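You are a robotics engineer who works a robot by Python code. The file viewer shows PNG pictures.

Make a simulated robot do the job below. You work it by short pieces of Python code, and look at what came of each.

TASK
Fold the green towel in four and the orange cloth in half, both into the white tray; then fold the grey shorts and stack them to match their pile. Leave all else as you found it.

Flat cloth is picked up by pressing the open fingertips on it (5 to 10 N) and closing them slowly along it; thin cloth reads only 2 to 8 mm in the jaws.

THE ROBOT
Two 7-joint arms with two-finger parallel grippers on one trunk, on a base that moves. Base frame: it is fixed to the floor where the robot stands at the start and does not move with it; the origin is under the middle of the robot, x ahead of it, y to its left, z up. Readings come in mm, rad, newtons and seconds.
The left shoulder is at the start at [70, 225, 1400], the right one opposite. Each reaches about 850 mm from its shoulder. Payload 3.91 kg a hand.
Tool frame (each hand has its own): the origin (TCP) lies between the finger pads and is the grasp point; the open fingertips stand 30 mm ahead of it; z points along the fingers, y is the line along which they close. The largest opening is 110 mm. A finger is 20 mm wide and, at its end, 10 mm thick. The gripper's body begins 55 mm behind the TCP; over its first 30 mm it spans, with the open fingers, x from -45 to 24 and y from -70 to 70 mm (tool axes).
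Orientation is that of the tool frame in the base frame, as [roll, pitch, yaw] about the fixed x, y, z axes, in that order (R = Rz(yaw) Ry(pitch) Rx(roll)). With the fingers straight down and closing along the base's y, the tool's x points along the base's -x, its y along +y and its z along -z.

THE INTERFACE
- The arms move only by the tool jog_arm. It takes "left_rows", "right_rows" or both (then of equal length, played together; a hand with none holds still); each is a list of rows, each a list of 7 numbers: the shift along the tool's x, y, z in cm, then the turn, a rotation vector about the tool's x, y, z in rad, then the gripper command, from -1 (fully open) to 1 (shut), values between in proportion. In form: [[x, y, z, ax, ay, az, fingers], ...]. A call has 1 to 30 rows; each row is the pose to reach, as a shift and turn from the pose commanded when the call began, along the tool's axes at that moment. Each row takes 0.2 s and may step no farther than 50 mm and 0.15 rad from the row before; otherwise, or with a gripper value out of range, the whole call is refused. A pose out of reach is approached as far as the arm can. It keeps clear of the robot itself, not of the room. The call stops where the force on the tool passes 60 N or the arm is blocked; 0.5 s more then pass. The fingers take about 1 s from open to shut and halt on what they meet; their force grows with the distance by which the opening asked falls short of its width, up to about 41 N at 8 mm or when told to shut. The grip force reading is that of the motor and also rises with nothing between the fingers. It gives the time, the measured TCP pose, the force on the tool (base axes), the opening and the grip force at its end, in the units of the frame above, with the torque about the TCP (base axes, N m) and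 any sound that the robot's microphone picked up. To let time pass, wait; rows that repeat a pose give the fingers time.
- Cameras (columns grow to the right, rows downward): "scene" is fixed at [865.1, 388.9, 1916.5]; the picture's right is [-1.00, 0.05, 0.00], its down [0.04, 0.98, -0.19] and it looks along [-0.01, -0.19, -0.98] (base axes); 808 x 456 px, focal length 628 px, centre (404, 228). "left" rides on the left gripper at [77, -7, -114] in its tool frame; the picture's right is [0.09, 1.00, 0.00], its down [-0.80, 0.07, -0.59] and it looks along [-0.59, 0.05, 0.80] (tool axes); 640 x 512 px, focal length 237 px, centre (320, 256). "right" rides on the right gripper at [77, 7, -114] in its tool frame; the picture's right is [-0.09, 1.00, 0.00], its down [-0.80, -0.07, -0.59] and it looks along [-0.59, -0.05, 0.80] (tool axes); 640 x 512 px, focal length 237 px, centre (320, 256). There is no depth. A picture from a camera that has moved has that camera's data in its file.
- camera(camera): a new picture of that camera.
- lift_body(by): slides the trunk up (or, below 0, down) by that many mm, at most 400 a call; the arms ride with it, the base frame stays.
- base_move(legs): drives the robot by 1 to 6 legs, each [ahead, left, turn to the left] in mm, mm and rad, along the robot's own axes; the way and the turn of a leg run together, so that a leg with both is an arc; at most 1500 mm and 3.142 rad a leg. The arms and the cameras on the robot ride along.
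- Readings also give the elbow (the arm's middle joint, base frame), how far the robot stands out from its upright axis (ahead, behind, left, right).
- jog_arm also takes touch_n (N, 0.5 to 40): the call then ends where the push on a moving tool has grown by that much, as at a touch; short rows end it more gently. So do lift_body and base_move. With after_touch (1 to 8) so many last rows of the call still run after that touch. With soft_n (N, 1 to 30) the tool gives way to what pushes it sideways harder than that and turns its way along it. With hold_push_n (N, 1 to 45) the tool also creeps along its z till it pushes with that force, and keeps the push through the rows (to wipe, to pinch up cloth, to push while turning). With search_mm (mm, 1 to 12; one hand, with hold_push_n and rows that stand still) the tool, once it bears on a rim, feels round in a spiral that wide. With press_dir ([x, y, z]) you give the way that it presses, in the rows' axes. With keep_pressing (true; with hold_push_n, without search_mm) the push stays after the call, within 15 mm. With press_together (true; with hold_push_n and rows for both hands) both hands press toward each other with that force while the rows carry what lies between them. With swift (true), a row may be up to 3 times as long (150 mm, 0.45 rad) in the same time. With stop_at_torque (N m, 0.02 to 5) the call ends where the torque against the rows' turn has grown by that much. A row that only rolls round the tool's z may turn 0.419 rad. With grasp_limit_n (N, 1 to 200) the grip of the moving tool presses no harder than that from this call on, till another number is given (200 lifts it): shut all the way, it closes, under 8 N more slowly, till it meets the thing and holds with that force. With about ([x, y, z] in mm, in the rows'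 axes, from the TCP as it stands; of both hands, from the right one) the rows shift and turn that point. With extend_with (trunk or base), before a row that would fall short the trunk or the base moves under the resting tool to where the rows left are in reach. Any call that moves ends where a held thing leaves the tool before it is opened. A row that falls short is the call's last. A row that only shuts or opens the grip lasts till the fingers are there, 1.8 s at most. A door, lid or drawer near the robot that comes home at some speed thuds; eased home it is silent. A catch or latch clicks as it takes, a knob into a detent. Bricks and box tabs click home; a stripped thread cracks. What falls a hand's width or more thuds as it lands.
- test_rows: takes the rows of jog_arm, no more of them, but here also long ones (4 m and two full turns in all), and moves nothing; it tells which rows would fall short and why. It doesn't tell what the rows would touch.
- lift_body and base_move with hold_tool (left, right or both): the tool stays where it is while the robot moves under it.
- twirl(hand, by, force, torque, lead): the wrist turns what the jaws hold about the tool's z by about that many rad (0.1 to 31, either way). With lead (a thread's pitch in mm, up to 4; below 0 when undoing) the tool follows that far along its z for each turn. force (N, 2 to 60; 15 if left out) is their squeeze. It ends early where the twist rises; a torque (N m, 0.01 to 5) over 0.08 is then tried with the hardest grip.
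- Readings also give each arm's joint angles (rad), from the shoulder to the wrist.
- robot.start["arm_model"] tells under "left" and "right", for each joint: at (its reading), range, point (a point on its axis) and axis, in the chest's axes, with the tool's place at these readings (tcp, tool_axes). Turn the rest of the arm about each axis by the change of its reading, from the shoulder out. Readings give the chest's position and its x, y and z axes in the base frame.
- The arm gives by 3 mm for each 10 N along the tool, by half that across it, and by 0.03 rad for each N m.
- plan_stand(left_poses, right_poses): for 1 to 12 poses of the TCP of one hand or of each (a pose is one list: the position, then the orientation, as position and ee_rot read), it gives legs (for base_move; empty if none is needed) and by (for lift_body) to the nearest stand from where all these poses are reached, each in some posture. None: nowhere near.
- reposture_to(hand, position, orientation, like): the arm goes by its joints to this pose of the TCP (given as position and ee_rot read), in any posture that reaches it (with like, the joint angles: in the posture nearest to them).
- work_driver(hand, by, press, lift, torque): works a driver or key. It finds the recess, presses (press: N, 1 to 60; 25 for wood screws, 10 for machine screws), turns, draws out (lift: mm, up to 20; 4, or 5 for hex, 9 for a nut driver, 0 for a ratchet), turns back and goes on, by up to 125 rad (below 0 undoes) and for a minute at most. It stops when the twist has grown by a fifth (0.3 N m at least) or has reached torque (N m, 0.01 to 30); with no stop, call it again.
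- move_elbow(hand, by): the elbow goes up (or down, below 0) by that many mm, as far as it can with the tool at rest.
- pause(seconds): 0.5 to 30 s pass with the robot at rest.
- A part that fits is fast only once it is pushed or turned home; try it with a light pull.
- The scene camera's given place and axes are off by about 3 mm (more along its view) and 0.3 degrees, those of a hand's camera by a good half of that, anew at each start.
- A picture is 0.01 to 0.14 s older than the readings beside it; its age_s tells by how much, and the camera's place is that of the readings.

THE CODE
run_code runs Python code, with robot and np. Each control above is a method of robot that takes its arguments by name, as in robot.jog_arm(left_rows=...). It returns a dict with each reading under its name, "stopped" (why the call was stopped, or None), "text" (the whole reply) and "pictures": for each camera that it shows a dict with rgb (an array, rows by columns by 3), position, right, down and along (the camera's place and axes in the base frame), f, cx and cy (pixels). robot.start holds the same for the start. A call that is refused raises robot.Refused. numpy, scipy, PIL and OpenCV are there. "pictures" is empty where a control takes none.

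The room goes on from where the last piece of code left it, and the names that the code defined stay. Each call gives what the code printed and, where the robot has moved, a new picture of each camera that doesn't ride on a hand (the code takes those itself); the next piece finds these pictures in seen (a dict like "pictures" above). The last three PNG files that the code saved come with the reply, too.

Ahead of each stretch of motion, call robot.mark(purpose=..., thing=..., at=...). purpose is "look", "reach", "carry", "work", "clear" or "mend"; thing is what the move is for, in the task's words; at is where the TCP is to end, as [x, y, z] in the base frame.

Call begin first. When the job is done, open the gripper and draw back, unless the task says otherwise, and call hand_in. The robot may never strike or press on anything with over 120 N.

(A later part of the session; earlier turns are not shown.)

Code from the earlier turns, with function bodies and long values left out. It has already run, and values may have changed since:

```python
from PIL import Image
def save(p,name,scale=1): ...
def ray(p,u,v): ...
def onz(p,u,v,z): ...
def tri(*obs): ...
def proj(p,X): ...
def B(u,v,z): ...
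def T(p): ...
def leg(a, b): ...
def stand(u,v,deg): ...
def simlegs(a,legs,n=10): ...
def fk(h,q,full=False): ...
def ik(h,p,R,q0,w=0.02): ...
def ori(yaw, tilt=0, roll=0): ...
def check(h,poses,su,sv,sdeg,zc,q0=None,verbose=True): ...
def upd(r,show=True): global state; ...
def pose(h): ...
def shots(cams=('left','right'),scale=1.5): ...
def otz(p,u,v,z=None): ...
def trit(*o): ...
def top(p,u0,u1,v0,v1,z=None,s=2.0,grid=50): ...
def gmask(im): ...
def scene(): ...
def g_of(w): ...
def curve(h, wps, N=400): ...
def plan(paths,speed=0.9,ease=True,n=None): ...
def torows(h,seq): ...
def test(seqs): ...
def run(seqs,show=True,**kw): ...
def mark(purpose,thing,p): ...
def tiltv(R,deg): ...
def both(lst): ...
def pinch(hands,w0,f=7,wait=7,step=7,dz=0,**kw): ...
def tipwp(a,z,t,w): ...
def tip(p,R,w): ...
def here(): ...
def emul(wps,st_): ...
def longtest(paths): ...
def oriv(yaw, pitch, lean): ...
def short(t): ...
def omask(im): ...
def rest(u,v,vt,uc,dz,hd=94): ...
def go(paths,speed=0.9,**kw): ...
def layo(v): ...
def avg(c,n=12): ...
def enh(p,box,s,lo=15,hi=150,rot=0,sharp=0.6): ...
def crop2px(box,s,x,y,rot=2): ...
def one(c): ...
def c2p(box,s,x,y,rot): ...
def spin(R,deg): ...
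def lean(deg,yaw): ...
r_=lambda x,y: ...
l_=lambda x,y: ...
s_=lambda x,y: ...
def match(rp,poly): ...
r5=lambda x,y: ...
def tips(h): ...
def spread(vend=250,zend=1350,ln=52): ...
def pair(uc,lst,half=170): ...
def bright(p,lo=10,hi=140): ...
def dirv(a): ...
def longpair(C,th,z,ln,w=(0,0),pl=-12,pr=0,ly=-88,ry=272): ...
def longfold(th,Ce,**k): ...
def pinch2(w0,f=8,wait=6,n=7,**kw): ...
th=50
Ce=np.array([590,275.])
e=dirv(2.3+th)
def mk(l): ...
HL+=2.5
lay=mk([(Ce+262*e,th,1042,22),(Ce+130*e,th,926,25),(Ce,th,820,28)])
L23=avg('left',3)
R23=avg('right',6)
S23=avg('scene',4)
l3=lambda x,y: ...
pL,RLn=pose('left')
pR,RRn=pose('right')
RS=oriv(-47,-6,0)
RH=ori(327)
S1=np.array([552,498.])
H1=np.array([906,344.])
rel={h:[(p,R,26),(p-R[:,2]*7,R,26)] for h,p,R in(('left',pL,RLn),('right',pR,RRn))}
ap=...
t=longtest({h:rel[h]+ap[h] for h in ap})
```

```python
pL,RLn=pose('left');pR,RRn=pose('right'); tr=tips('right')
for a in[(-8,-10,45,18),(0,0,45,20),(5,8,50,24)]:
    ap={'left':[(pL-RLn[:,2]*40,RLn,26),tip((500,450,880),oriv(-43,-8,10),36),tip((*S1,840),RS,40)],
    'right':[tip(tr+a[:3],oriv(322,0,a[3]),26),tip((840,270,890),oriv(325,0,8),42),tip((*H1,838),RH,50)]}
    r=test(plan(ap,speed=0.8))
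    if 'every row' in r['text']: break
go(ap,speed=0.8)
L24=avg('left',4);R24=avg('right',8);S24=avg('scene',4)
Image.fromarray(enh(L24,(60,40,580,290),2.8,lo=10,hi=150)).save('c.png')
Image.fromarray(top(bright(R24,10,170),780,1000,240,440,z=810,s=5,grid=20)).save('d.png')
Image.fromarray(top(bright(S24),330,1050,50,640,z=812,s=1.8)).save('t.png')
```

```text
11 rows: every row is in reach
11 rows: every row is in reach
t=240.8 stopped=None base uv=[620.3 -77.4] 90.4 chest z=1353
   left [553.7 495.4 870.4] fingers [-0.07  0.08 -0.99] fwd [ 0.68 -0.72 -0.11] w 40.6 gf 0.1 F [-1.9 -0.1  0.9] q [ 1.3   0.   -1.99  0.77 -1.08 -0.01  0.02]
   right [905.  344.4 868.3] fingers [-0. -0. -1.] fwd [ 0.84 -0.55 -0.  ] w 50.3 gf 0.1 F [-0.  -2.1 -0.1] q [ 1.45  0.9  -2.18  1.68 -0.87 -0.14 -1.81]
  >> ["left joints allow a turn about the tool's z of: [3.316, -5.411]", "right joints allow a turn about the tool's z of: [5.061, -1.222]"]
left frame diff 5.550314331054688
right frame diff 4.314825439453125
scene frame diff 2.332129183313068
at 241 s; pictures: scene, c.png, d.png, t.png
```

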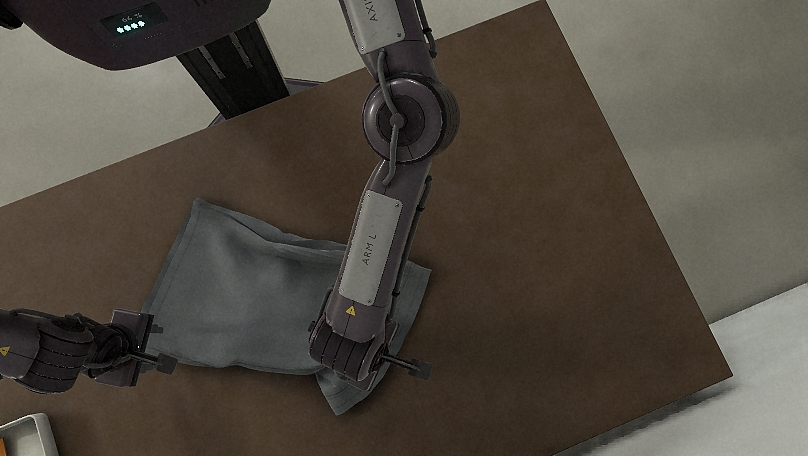

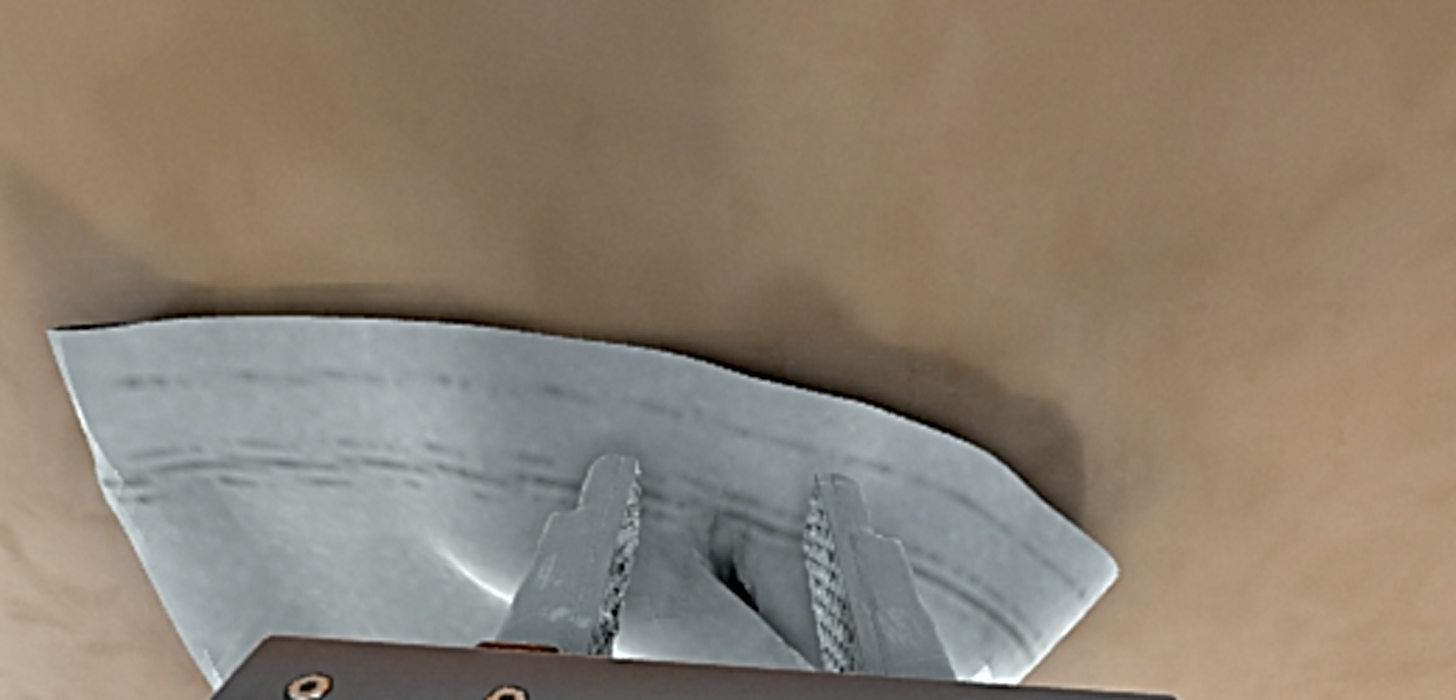

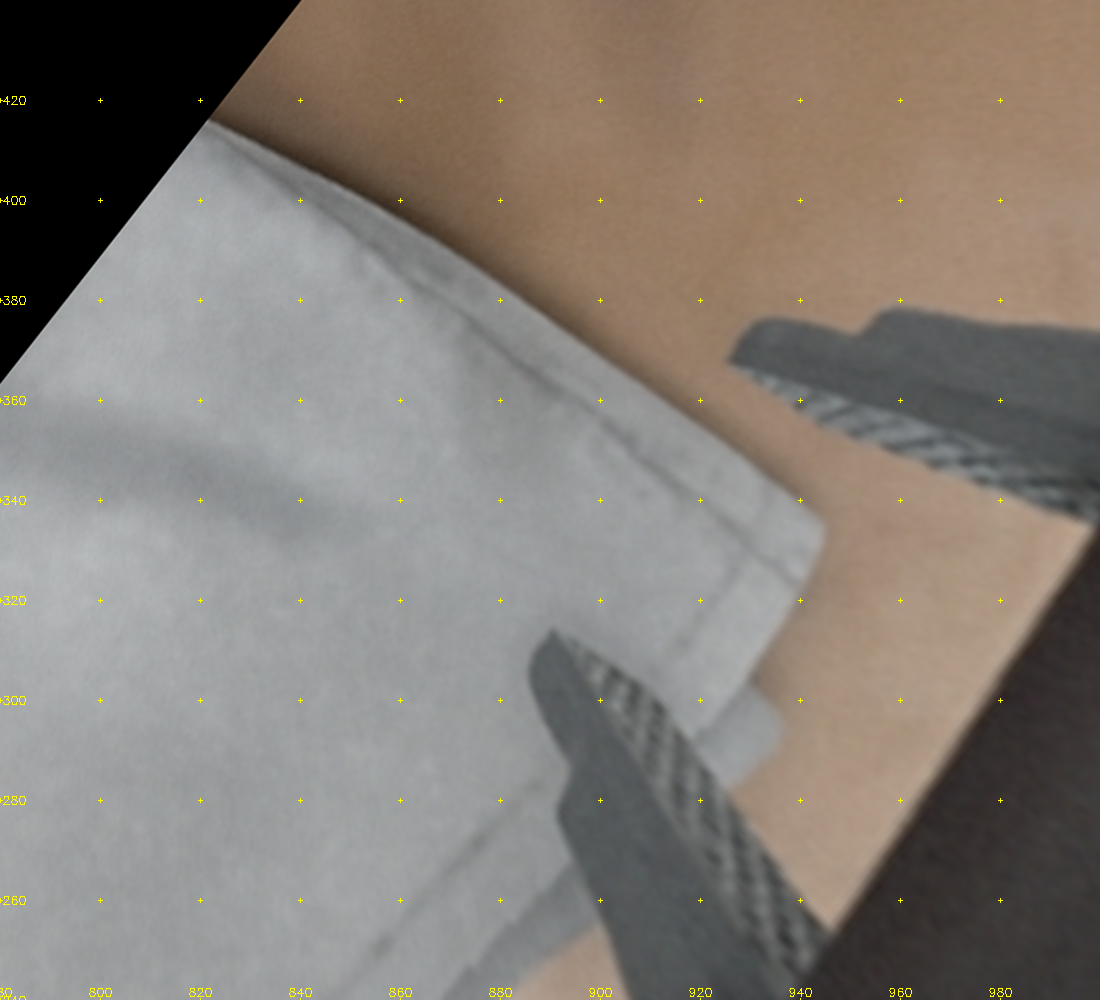

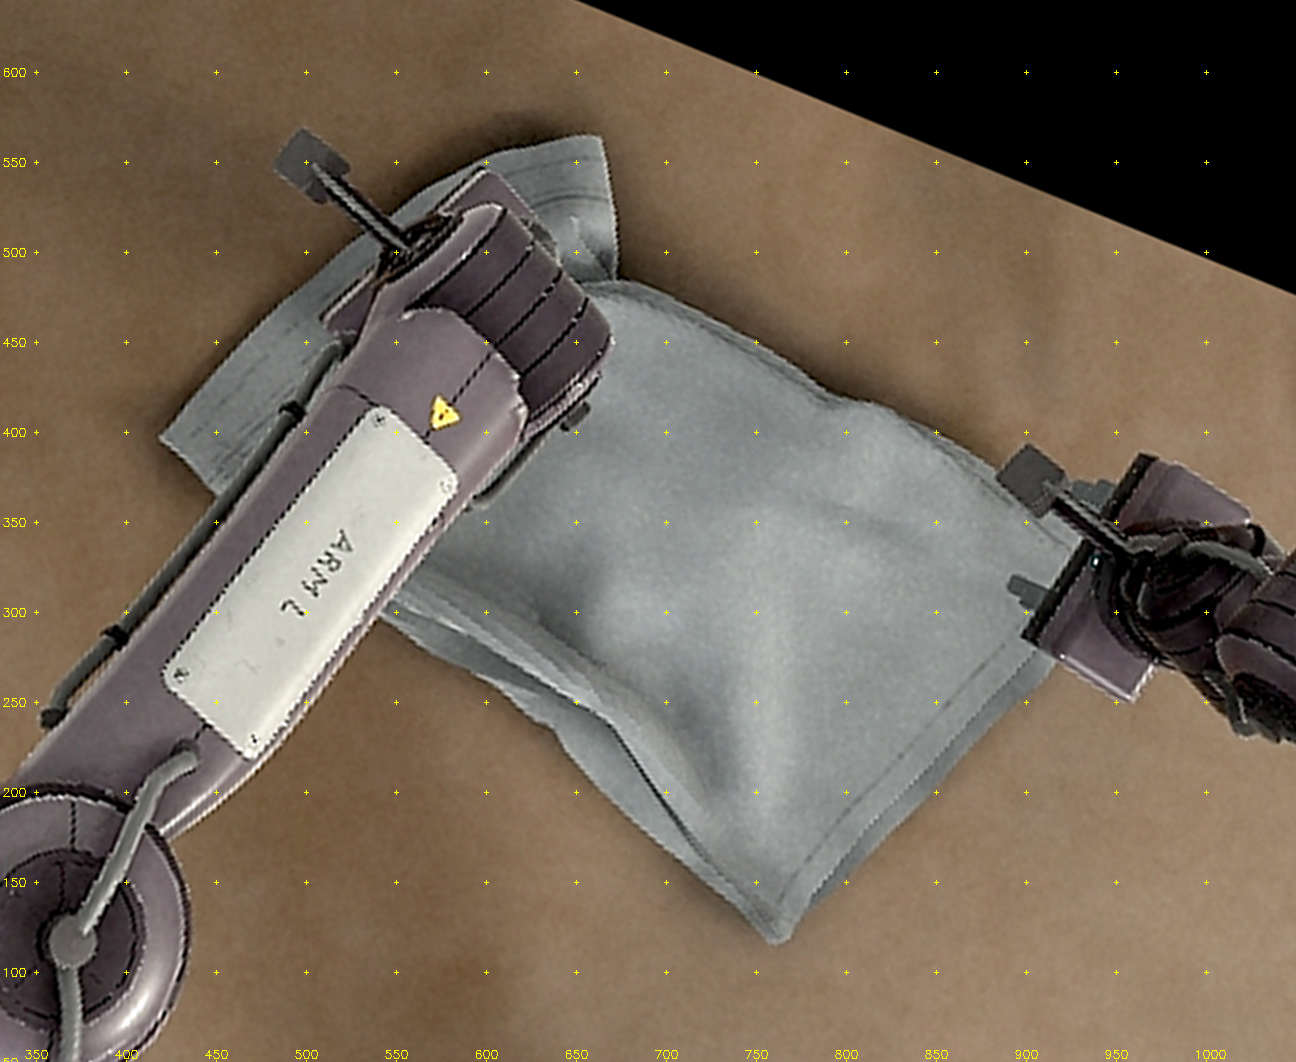

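```python
import inspect
print(here(), tips('left'), tips('right'))
```

```text
(np.float64(620.3035535870481), np.float64(-77.43352896052279), np.float64(90.36519244463115), 1353.4) [551.5 497.7 840.6] [904.9 344.4 838.3]
at 241 s; pictures: none, as the robot has not moved
```

```python
ps=avg('scene',10)
im=top(bright(ps),300,1100,0,700,s=1.6)
Image.fromarray(im).save('a.png')
pl=avg('left',6); pr=avg('right',6)
Image.fromarray(enh(pl,(0,0,640,512),1.6)).save('l.png')
Image.fromarray(enh(pr,(0,0,640,512),1.6)).save('r.png')
upd({})
```

```text
scene frame diff 2.3339720485206414
left frame diff 2.178230794270833
right frame diff 2.926527913411458
t=240.8 stopped=None base uv=[620.3 -77.4] 90.4 chest z=1353
   left [553.7 495.4 870.4] fingers [-0.07  0.08 -0.99] fwd [ 0.68 -0.72 -0.11] w 40.6 gf 0.1 F [-1.9 -0.1  0.9] q [ 1.3   0.   -1.99  0.77 -1.08 -0.01  0.02]
   right [905.  344.4 868.3] fingers [-0. -0. -1.] fwd [ 0.84 -0.55 -0.  ] w 50.3 gf 0.1 F [-0.  -2.1 -0.1] q [ 1.45  0.9  -2.18  1.68 -0.87 -0.14 -1.81]
at 241 s; pictures: a.png, l.png, r.png
```

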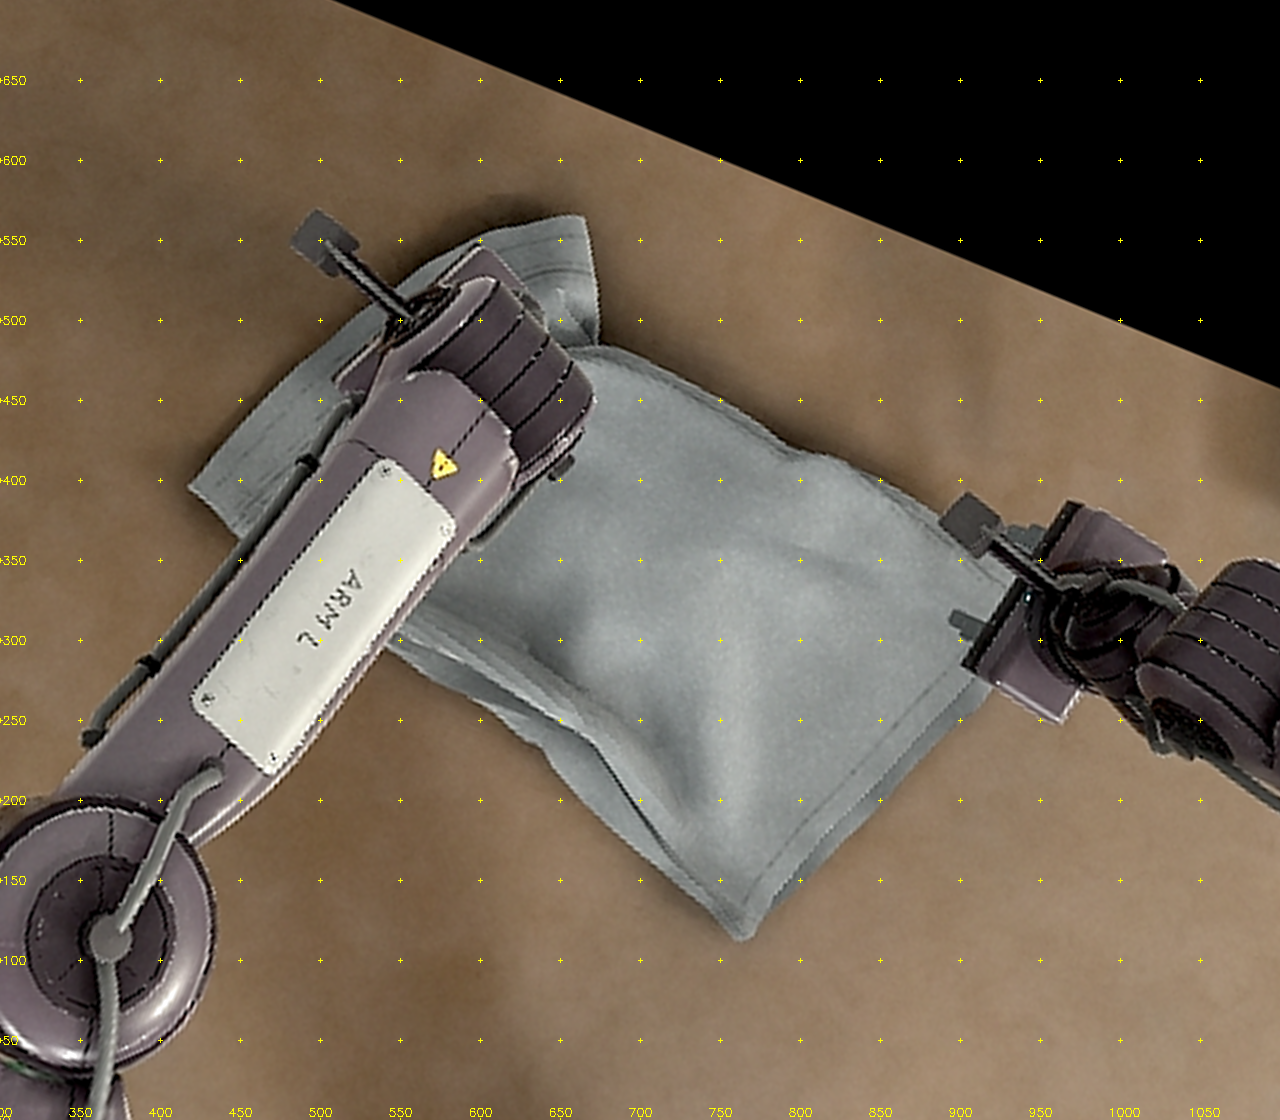

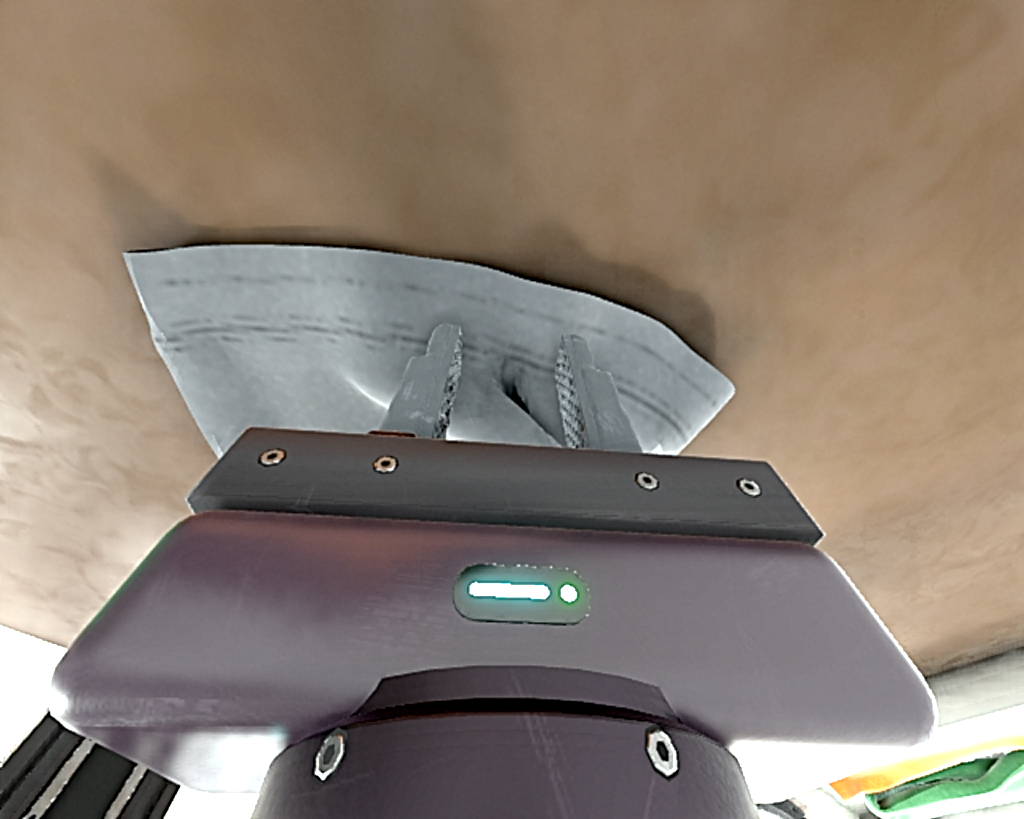

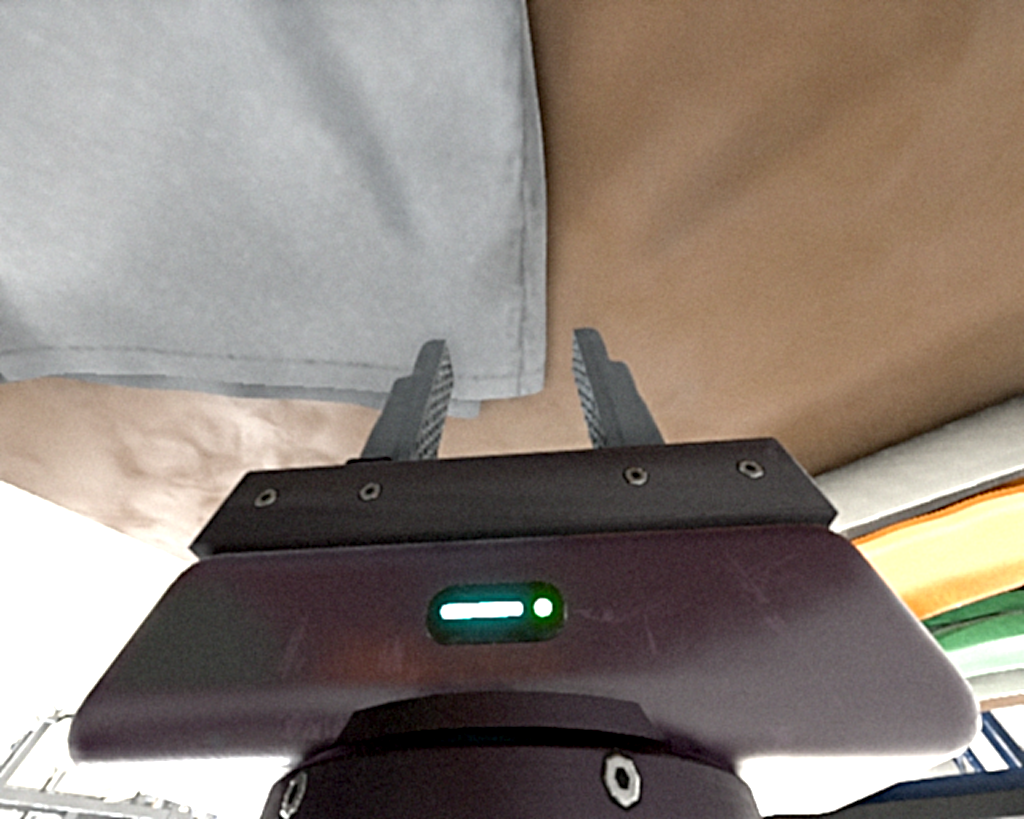

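```python
RS=oriv(-47,-6,0); RH=ori(327)
mark('mend','grey shorts',(552,498,836))
go({'left':[tip((552,498,816),RS,40)],'right':[tip((906,344,814),RH,50)]},speed=0.4)
r=pinch2({'left':40,'right':50},f=5.5,wait=6,n=5)
pl=avg('left',4); pr=avg('right',4)
Image.fromarray(enh(pl,(0,0,640,512),1.6)).save('l.png')
Image.fromarray(enh(pr,(0,0,640,512),1.6)).save('r.png')
```

```text
2 rows: every row is in reach
t=242.2 stopped=None base uv=[620.3 -77.4] 90.4 chest z=1353
   left [554.7 496.1 845.9] fingers [-0.07  0.08 -0.99] fwd [ 0.68 -0.73 -0.11] w 39.4 gf 0.1 F [-1.7  1.1  0.7] q [ 1.25 -0.04 -2.02  0.66 -1.04  0.01 -0.03]
   right [906.9 344.2 843.6] fingers [-0. -0. -1.] fwd [ 0.84 -0.55 -0.  ] w 50.3 gf 0.1 F [-0.4 -1.5  0.1] q [ 1.4   0.87 -2.19  1.61 -0.82 -0.14 -1.83]
  >> ["left joints allow a turn about the tool's z of: [3.316, -5.236]", "right joints allow a turn about the tool's z of: [5.236, -1.222]"]
t=251.0 stopped=None base uv=[620.3 -77.4] 90.4 chest z=1354
   left [553.7 497.6 833.7] fingers [-0.07  0.08 -0.99] fwd [ 0.67 -0.73 -0.1 ] w 8.2 gf 21.1 F [-0.6 -0.2  5.3] q [ 1.21 -0.09 -2.04  0.55 -1.02  0.05 -0.07]
   right [906.3 344.7 834.5] fingers [-0.01 -0.   -1.  ] fwd [ 0.84 -0.54 -0.  ] w 6.2 gf 10.1 F [ 0.4 -1.3  5.7] q [ 1.37  0.85 -2.19  1.58 -0.8  -0.14 -1.84]
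  >> ['left_mean force: [-0.94, -0.38, 4.34]', 'right_mean force: [0.33, -1.19, 4.7]', "left joints allow a turn about the tool's z of: [3.316, -5.236]", "right joints allow a turn about the tool's z of: [5.236, -1.222]"]
left frame diff 0.788800048828125
right frame diff 7.997735595703125
at 251 s; pictures: scene, l.png, r.png
```

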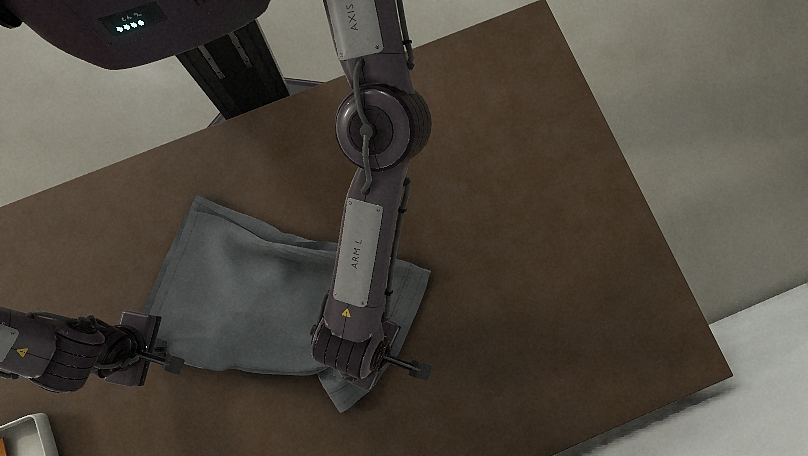

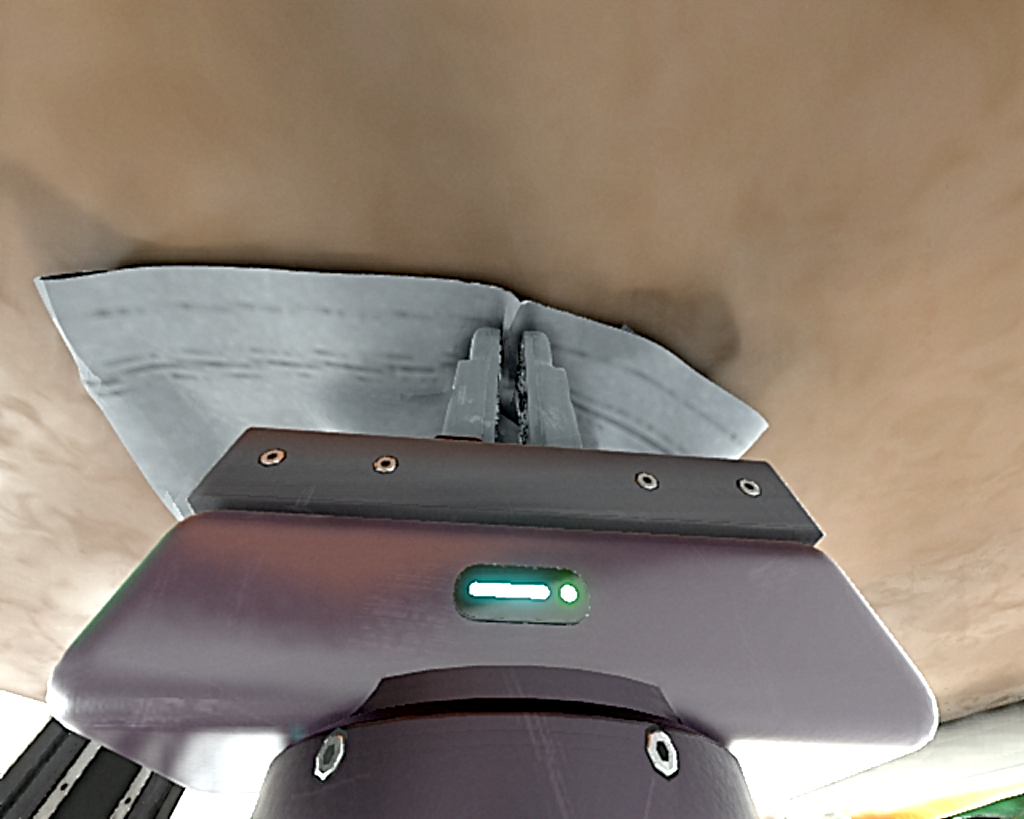

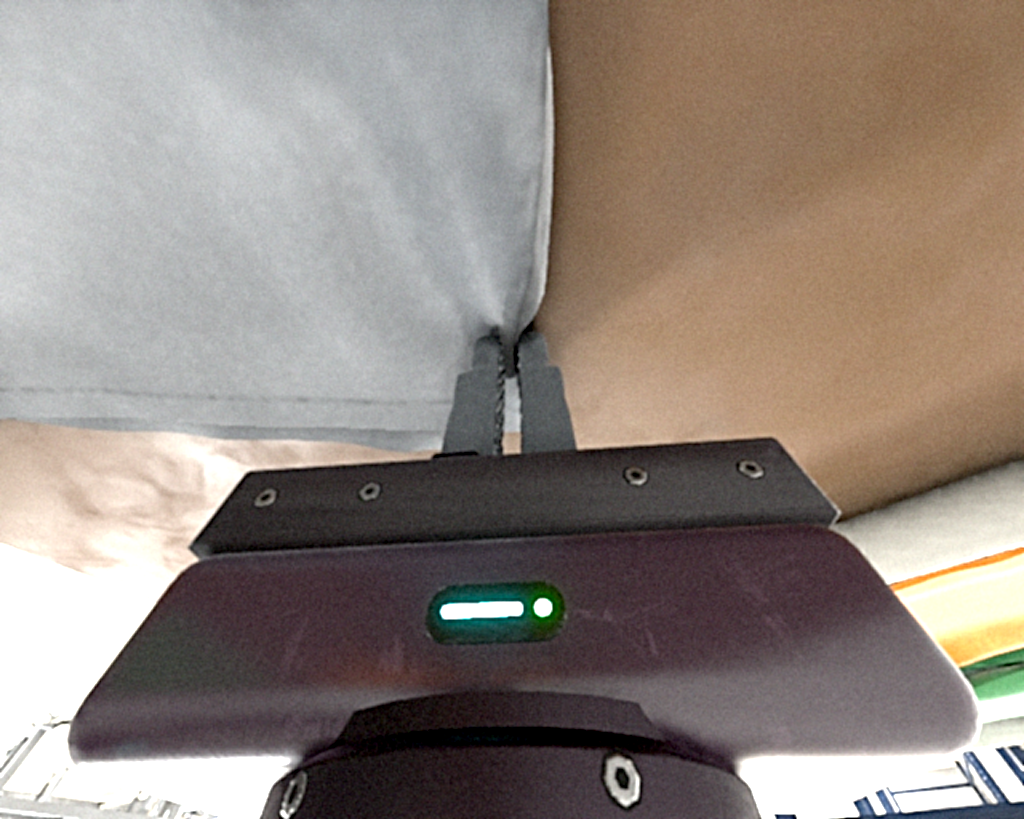

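```python
mark('mend','grey shorts',(530,482,905))
go({'left':[tip((535,486,875),RS,0)],'right':[tip((888,325,890),RH,0)]},speed=0.45)
pl=avg('left',4); pr=avg('right',4)
Image.fromarray(enh(pl,(0,0,640,512),1.6)).save('l.png')
Image.fromarray(enh(pr,(0,0,640,512),1.6)).save('r.png')
ps=avg('scene',8)
Image.fromarray(top(bright(ps),300,1100,0,700,s=1.5)).save('a.png')
```

```text
6 rows: every row is in reach
t=252.7 stopped=None base uv=[620.3 -77.4] 90.4 chest z=1354
   left [536.7 482.6 903.6] fingers [-0.07  0.08 -0.99] fwd [ 0.68 -0.72 -0.11] w 7.8 gf 20.2 F [-1.3  0.5  0.6] q [ 1.37  0.15 -1.93  1.01 -1.14 -0.08  0.08]
   right [888.1 324.  918.4] fingers [ 0.01  0.   -1.  ] fwd [ 0.84 -0.55  0.  ] w 6.2 gf 9.3 F [-0.2 -0.9  0.2] q [ 1.49  1.   -2.06  1.87 -1.04 -0.21 -1.73]
  >> ["left joints allow a turn about the tool's z of: [3.491, -5.76]", "right joints allow a turn about the tool's z of: [4.887, -1.396]"]
left frame diff 1.5163319905598958
right frame diff 9.810531616210938
scene frame diff 2.3300311939088645
at 253 s; pictures: scene, l.png, r.png, a.png
```

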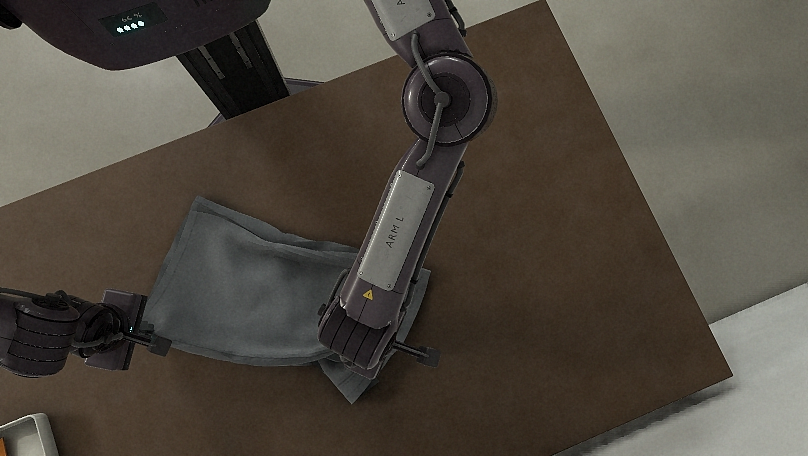

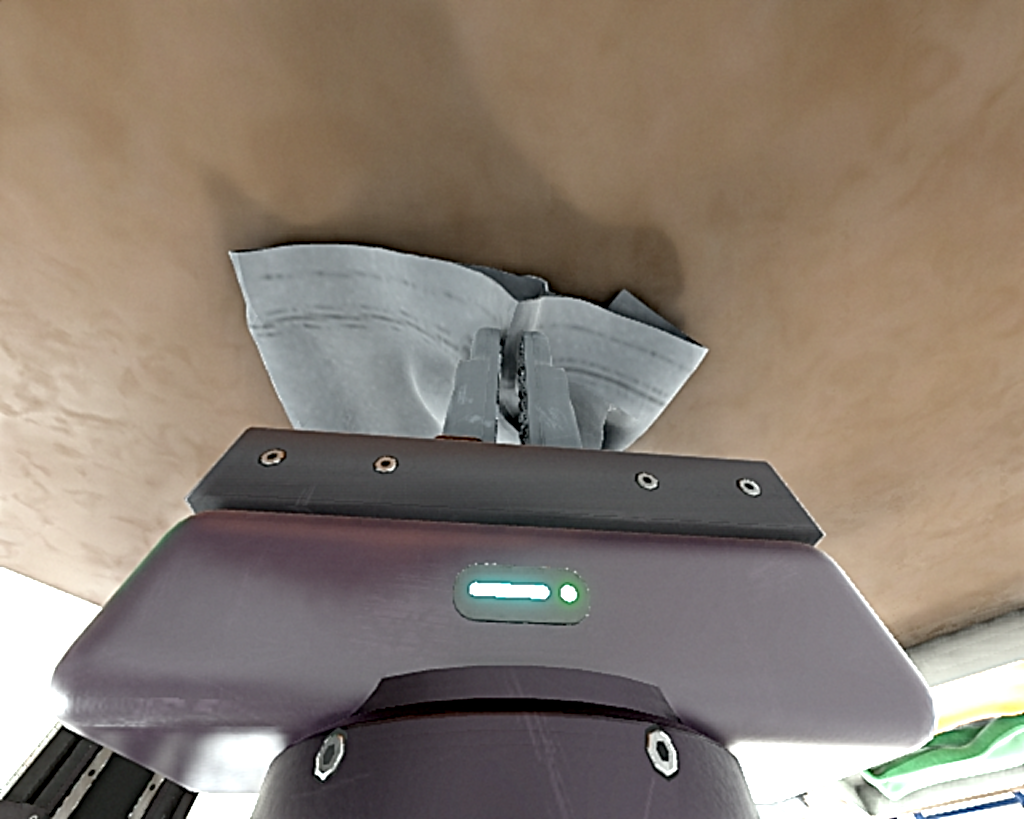

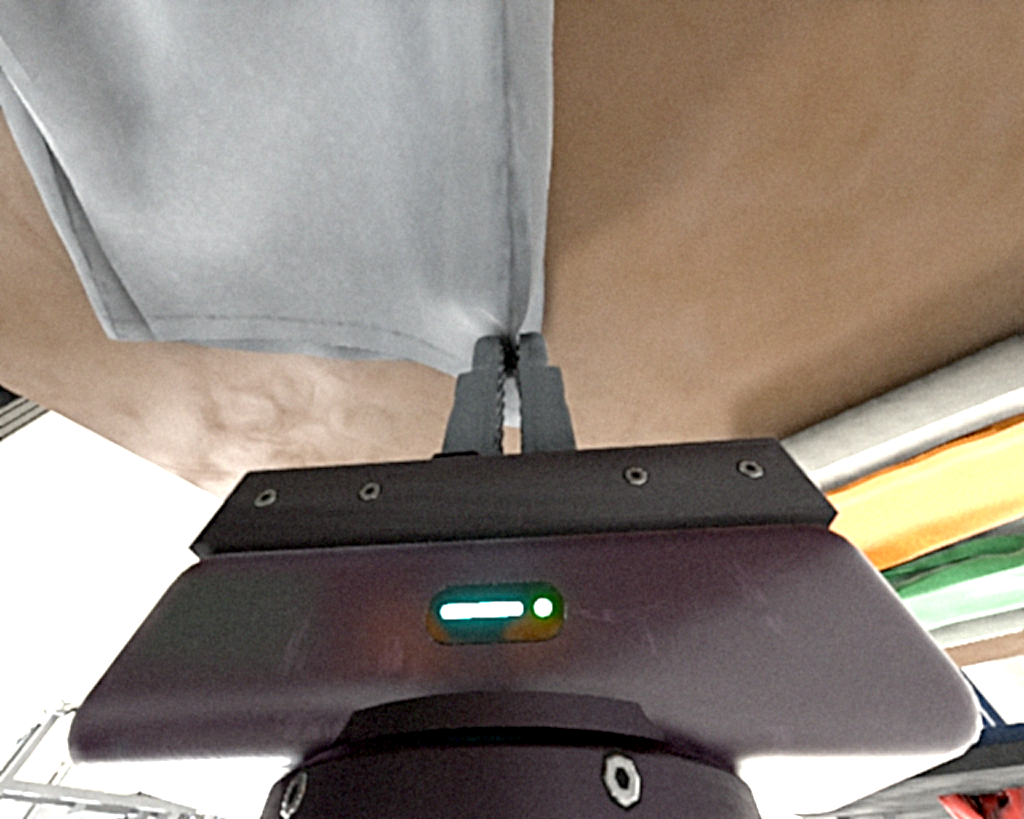

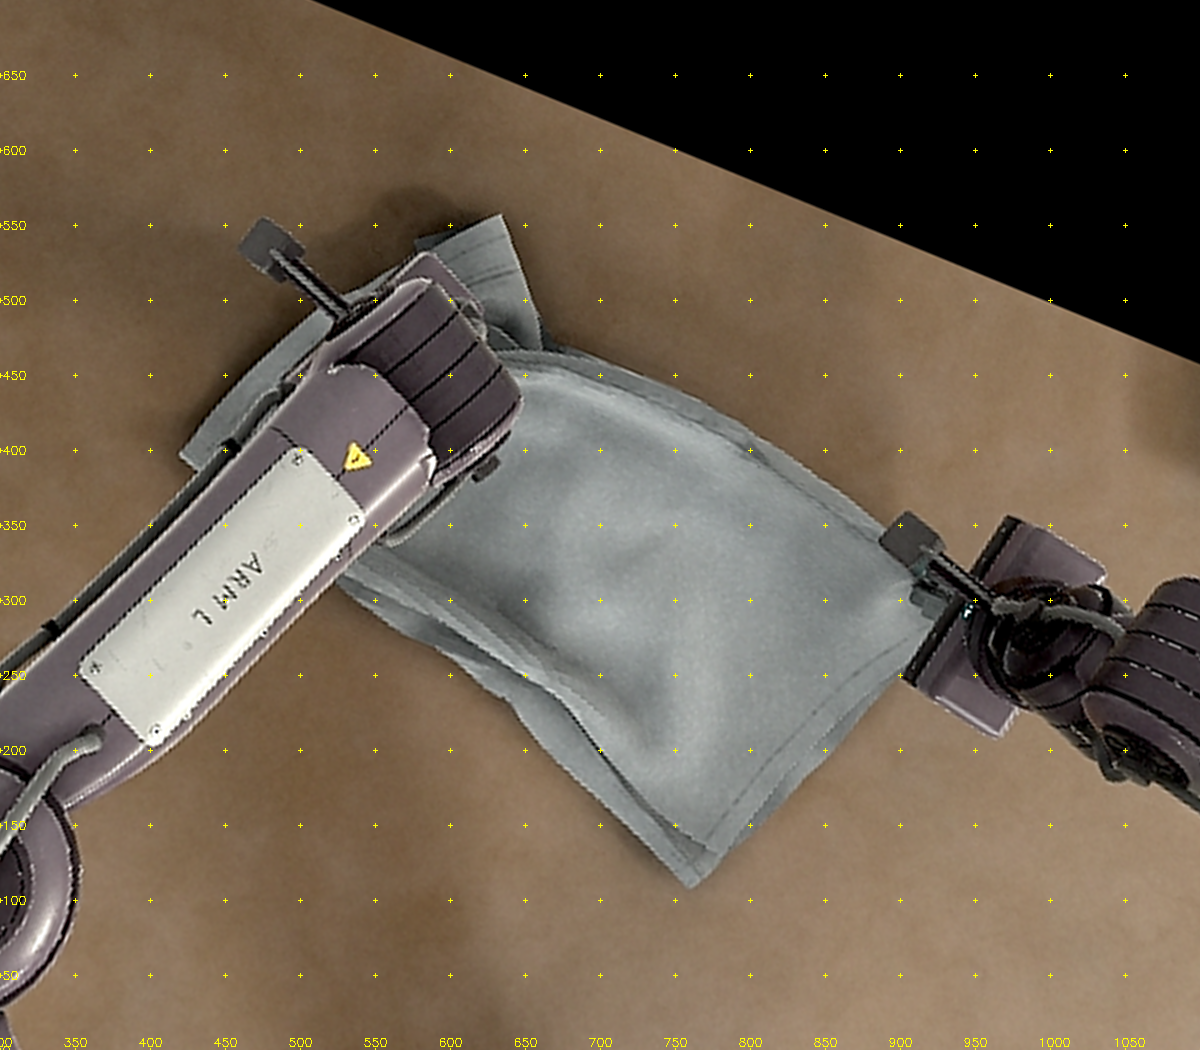

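```python
pl=avg('left',12); pr=avg('right',24)
Image.fromarray(enh(pl,(130,130,460,300),4.5,lo=10,hi=130)).save('l.png')
Image.fromarray(enh(pr,(40,60,400,300),4,lo=20,hi=170)).save('r.png')
ps=avg('scene',16)
Image.fromarray(enh(ps,(110,180,450,420),4,lo=15,hi=120,rot=2)).save('a.png')
```

```text
left frame diff 0.8436228434244791
right frame diff 3.7342681884765625
scene frame diff 2.329170828267037
at 253 s; pictures: l.png, r.png, a.png
```

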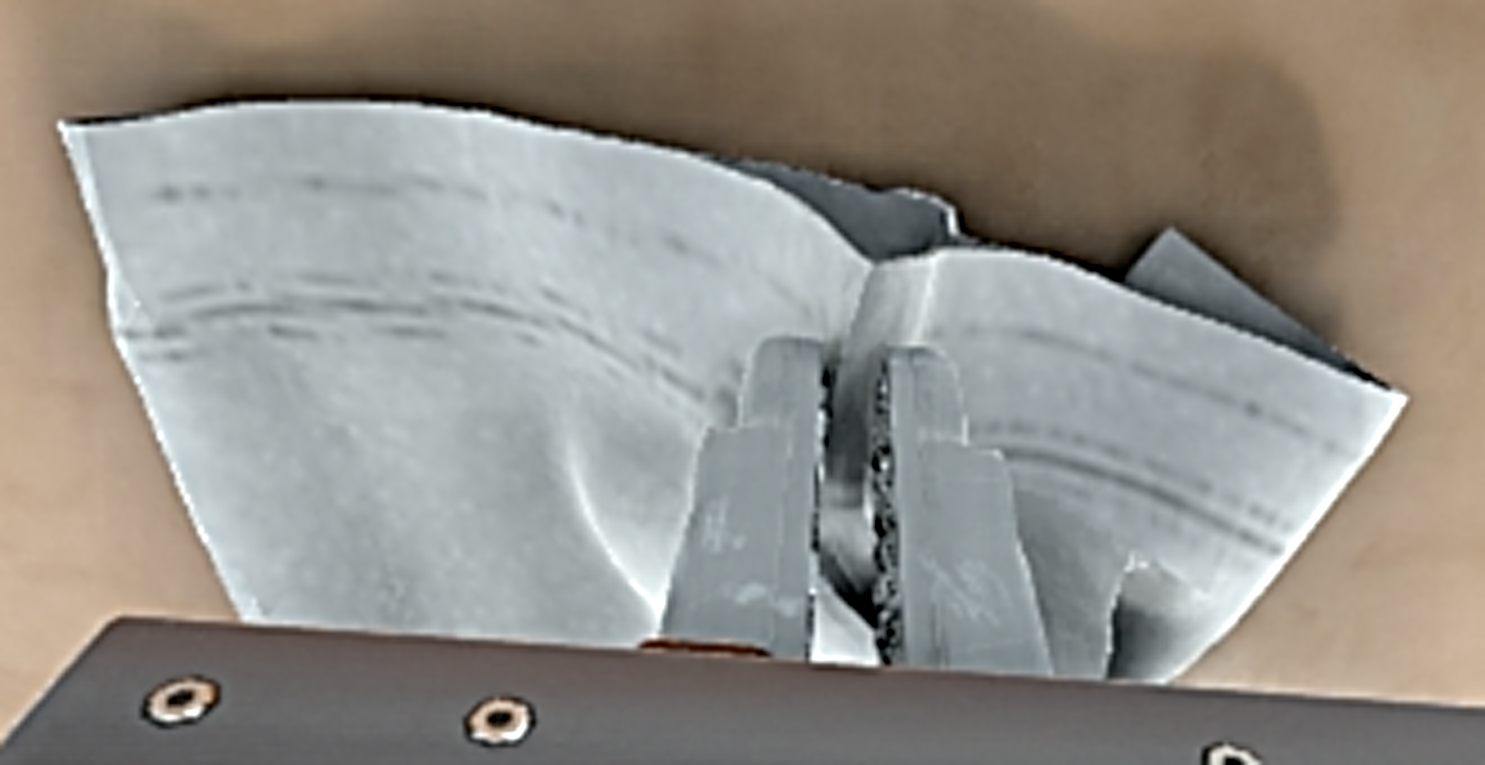

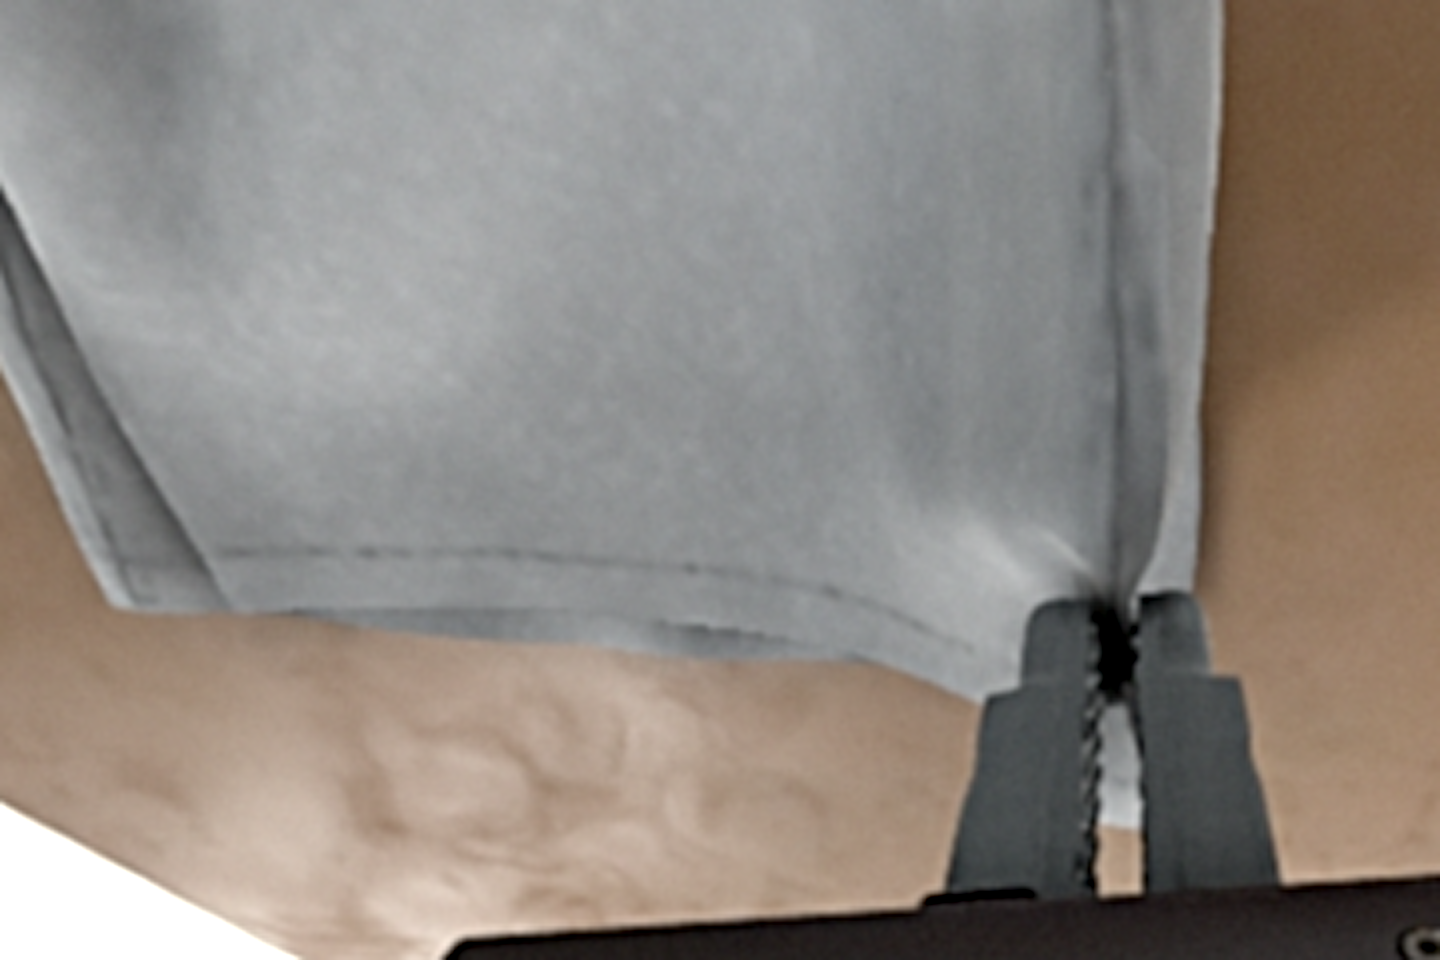

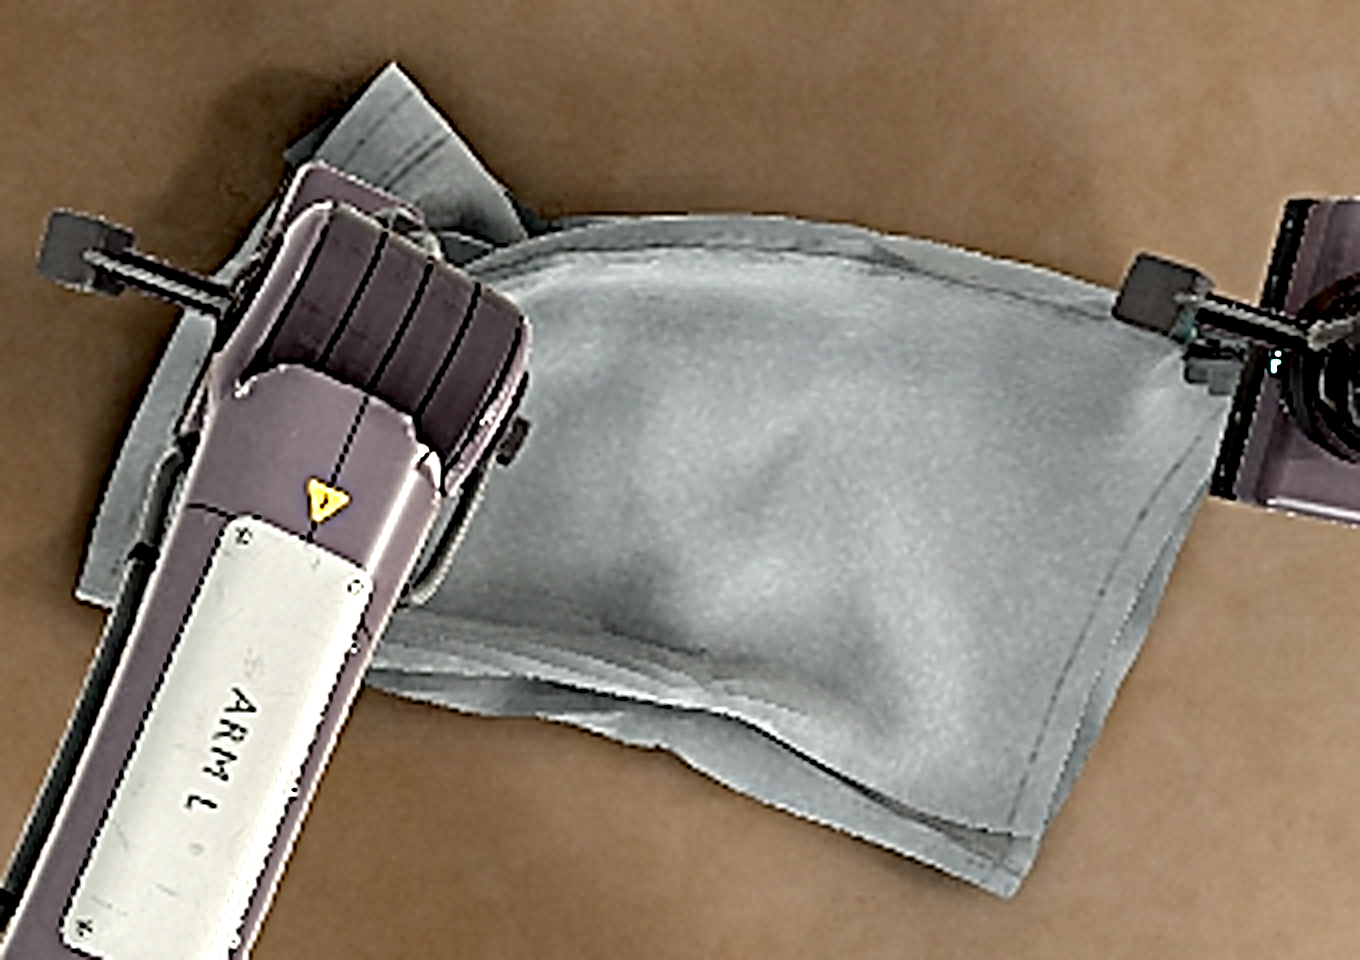

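```python
mark('mend','grey shorts',(470,440,985))
paths={'left':[tip((500,465,925),RS,0),tip((462,432,955),RS,0)],'right':[tip((835,290,965),RH,0),tip((780,235,1025),RH,0)]}
go(paths,speed=0.5)
pl=avg('left',6); pr=avg('right',8)
Image.fromarray(enh(pl,(0,0,640,330),2.2)).save('l.png')
Image.fromarray(enh(pr,(0,0,640,330),2.2)).save('r.png')
ps=avg('scene',8)
Image.fromarray(top(bright(ps),250,1050,0,700,s=1.5)).save('a.png')
```

```text
10 rows: every row is in reach
t=255.5 stopped=None base uv=[620.3 -77.4] 90.4 chest z=1353
   left [464.4 430.2 984.7] fingers [-0.07  0.07 -0.99] fwd [ 0.68 -0.73 -0.1 ] w 7.8 gf 20.9 F [-0.3 -1.4 -0.8] q [ 1.54  0.52 -1.87  1.55 -1.28 -0.12  0.2 ]
   right [ 779.8  235.3 1054.2] fingers [ 0.01  0.   -1.  ] fwd [ 0.84 -0.55  0.  ] w 6.2 gf 9.1 F [-0.1 -0.6  0.1] q [ 1.83  0.83 -2.    2.4  -1.29 -0.05 -1.03]
  >> ["left joints allow a turn about the tool's z of: [3.491, -2.793]", "right joints allow a turn about the tool's z of: [4.014, -1.92]"]
left frame diff 2.014171346028646
right frame diff 3.452461751302083
scene frame diff 2.3304084520294133
at 256 s; pictures: scene, l.png, r.png, a.png
```

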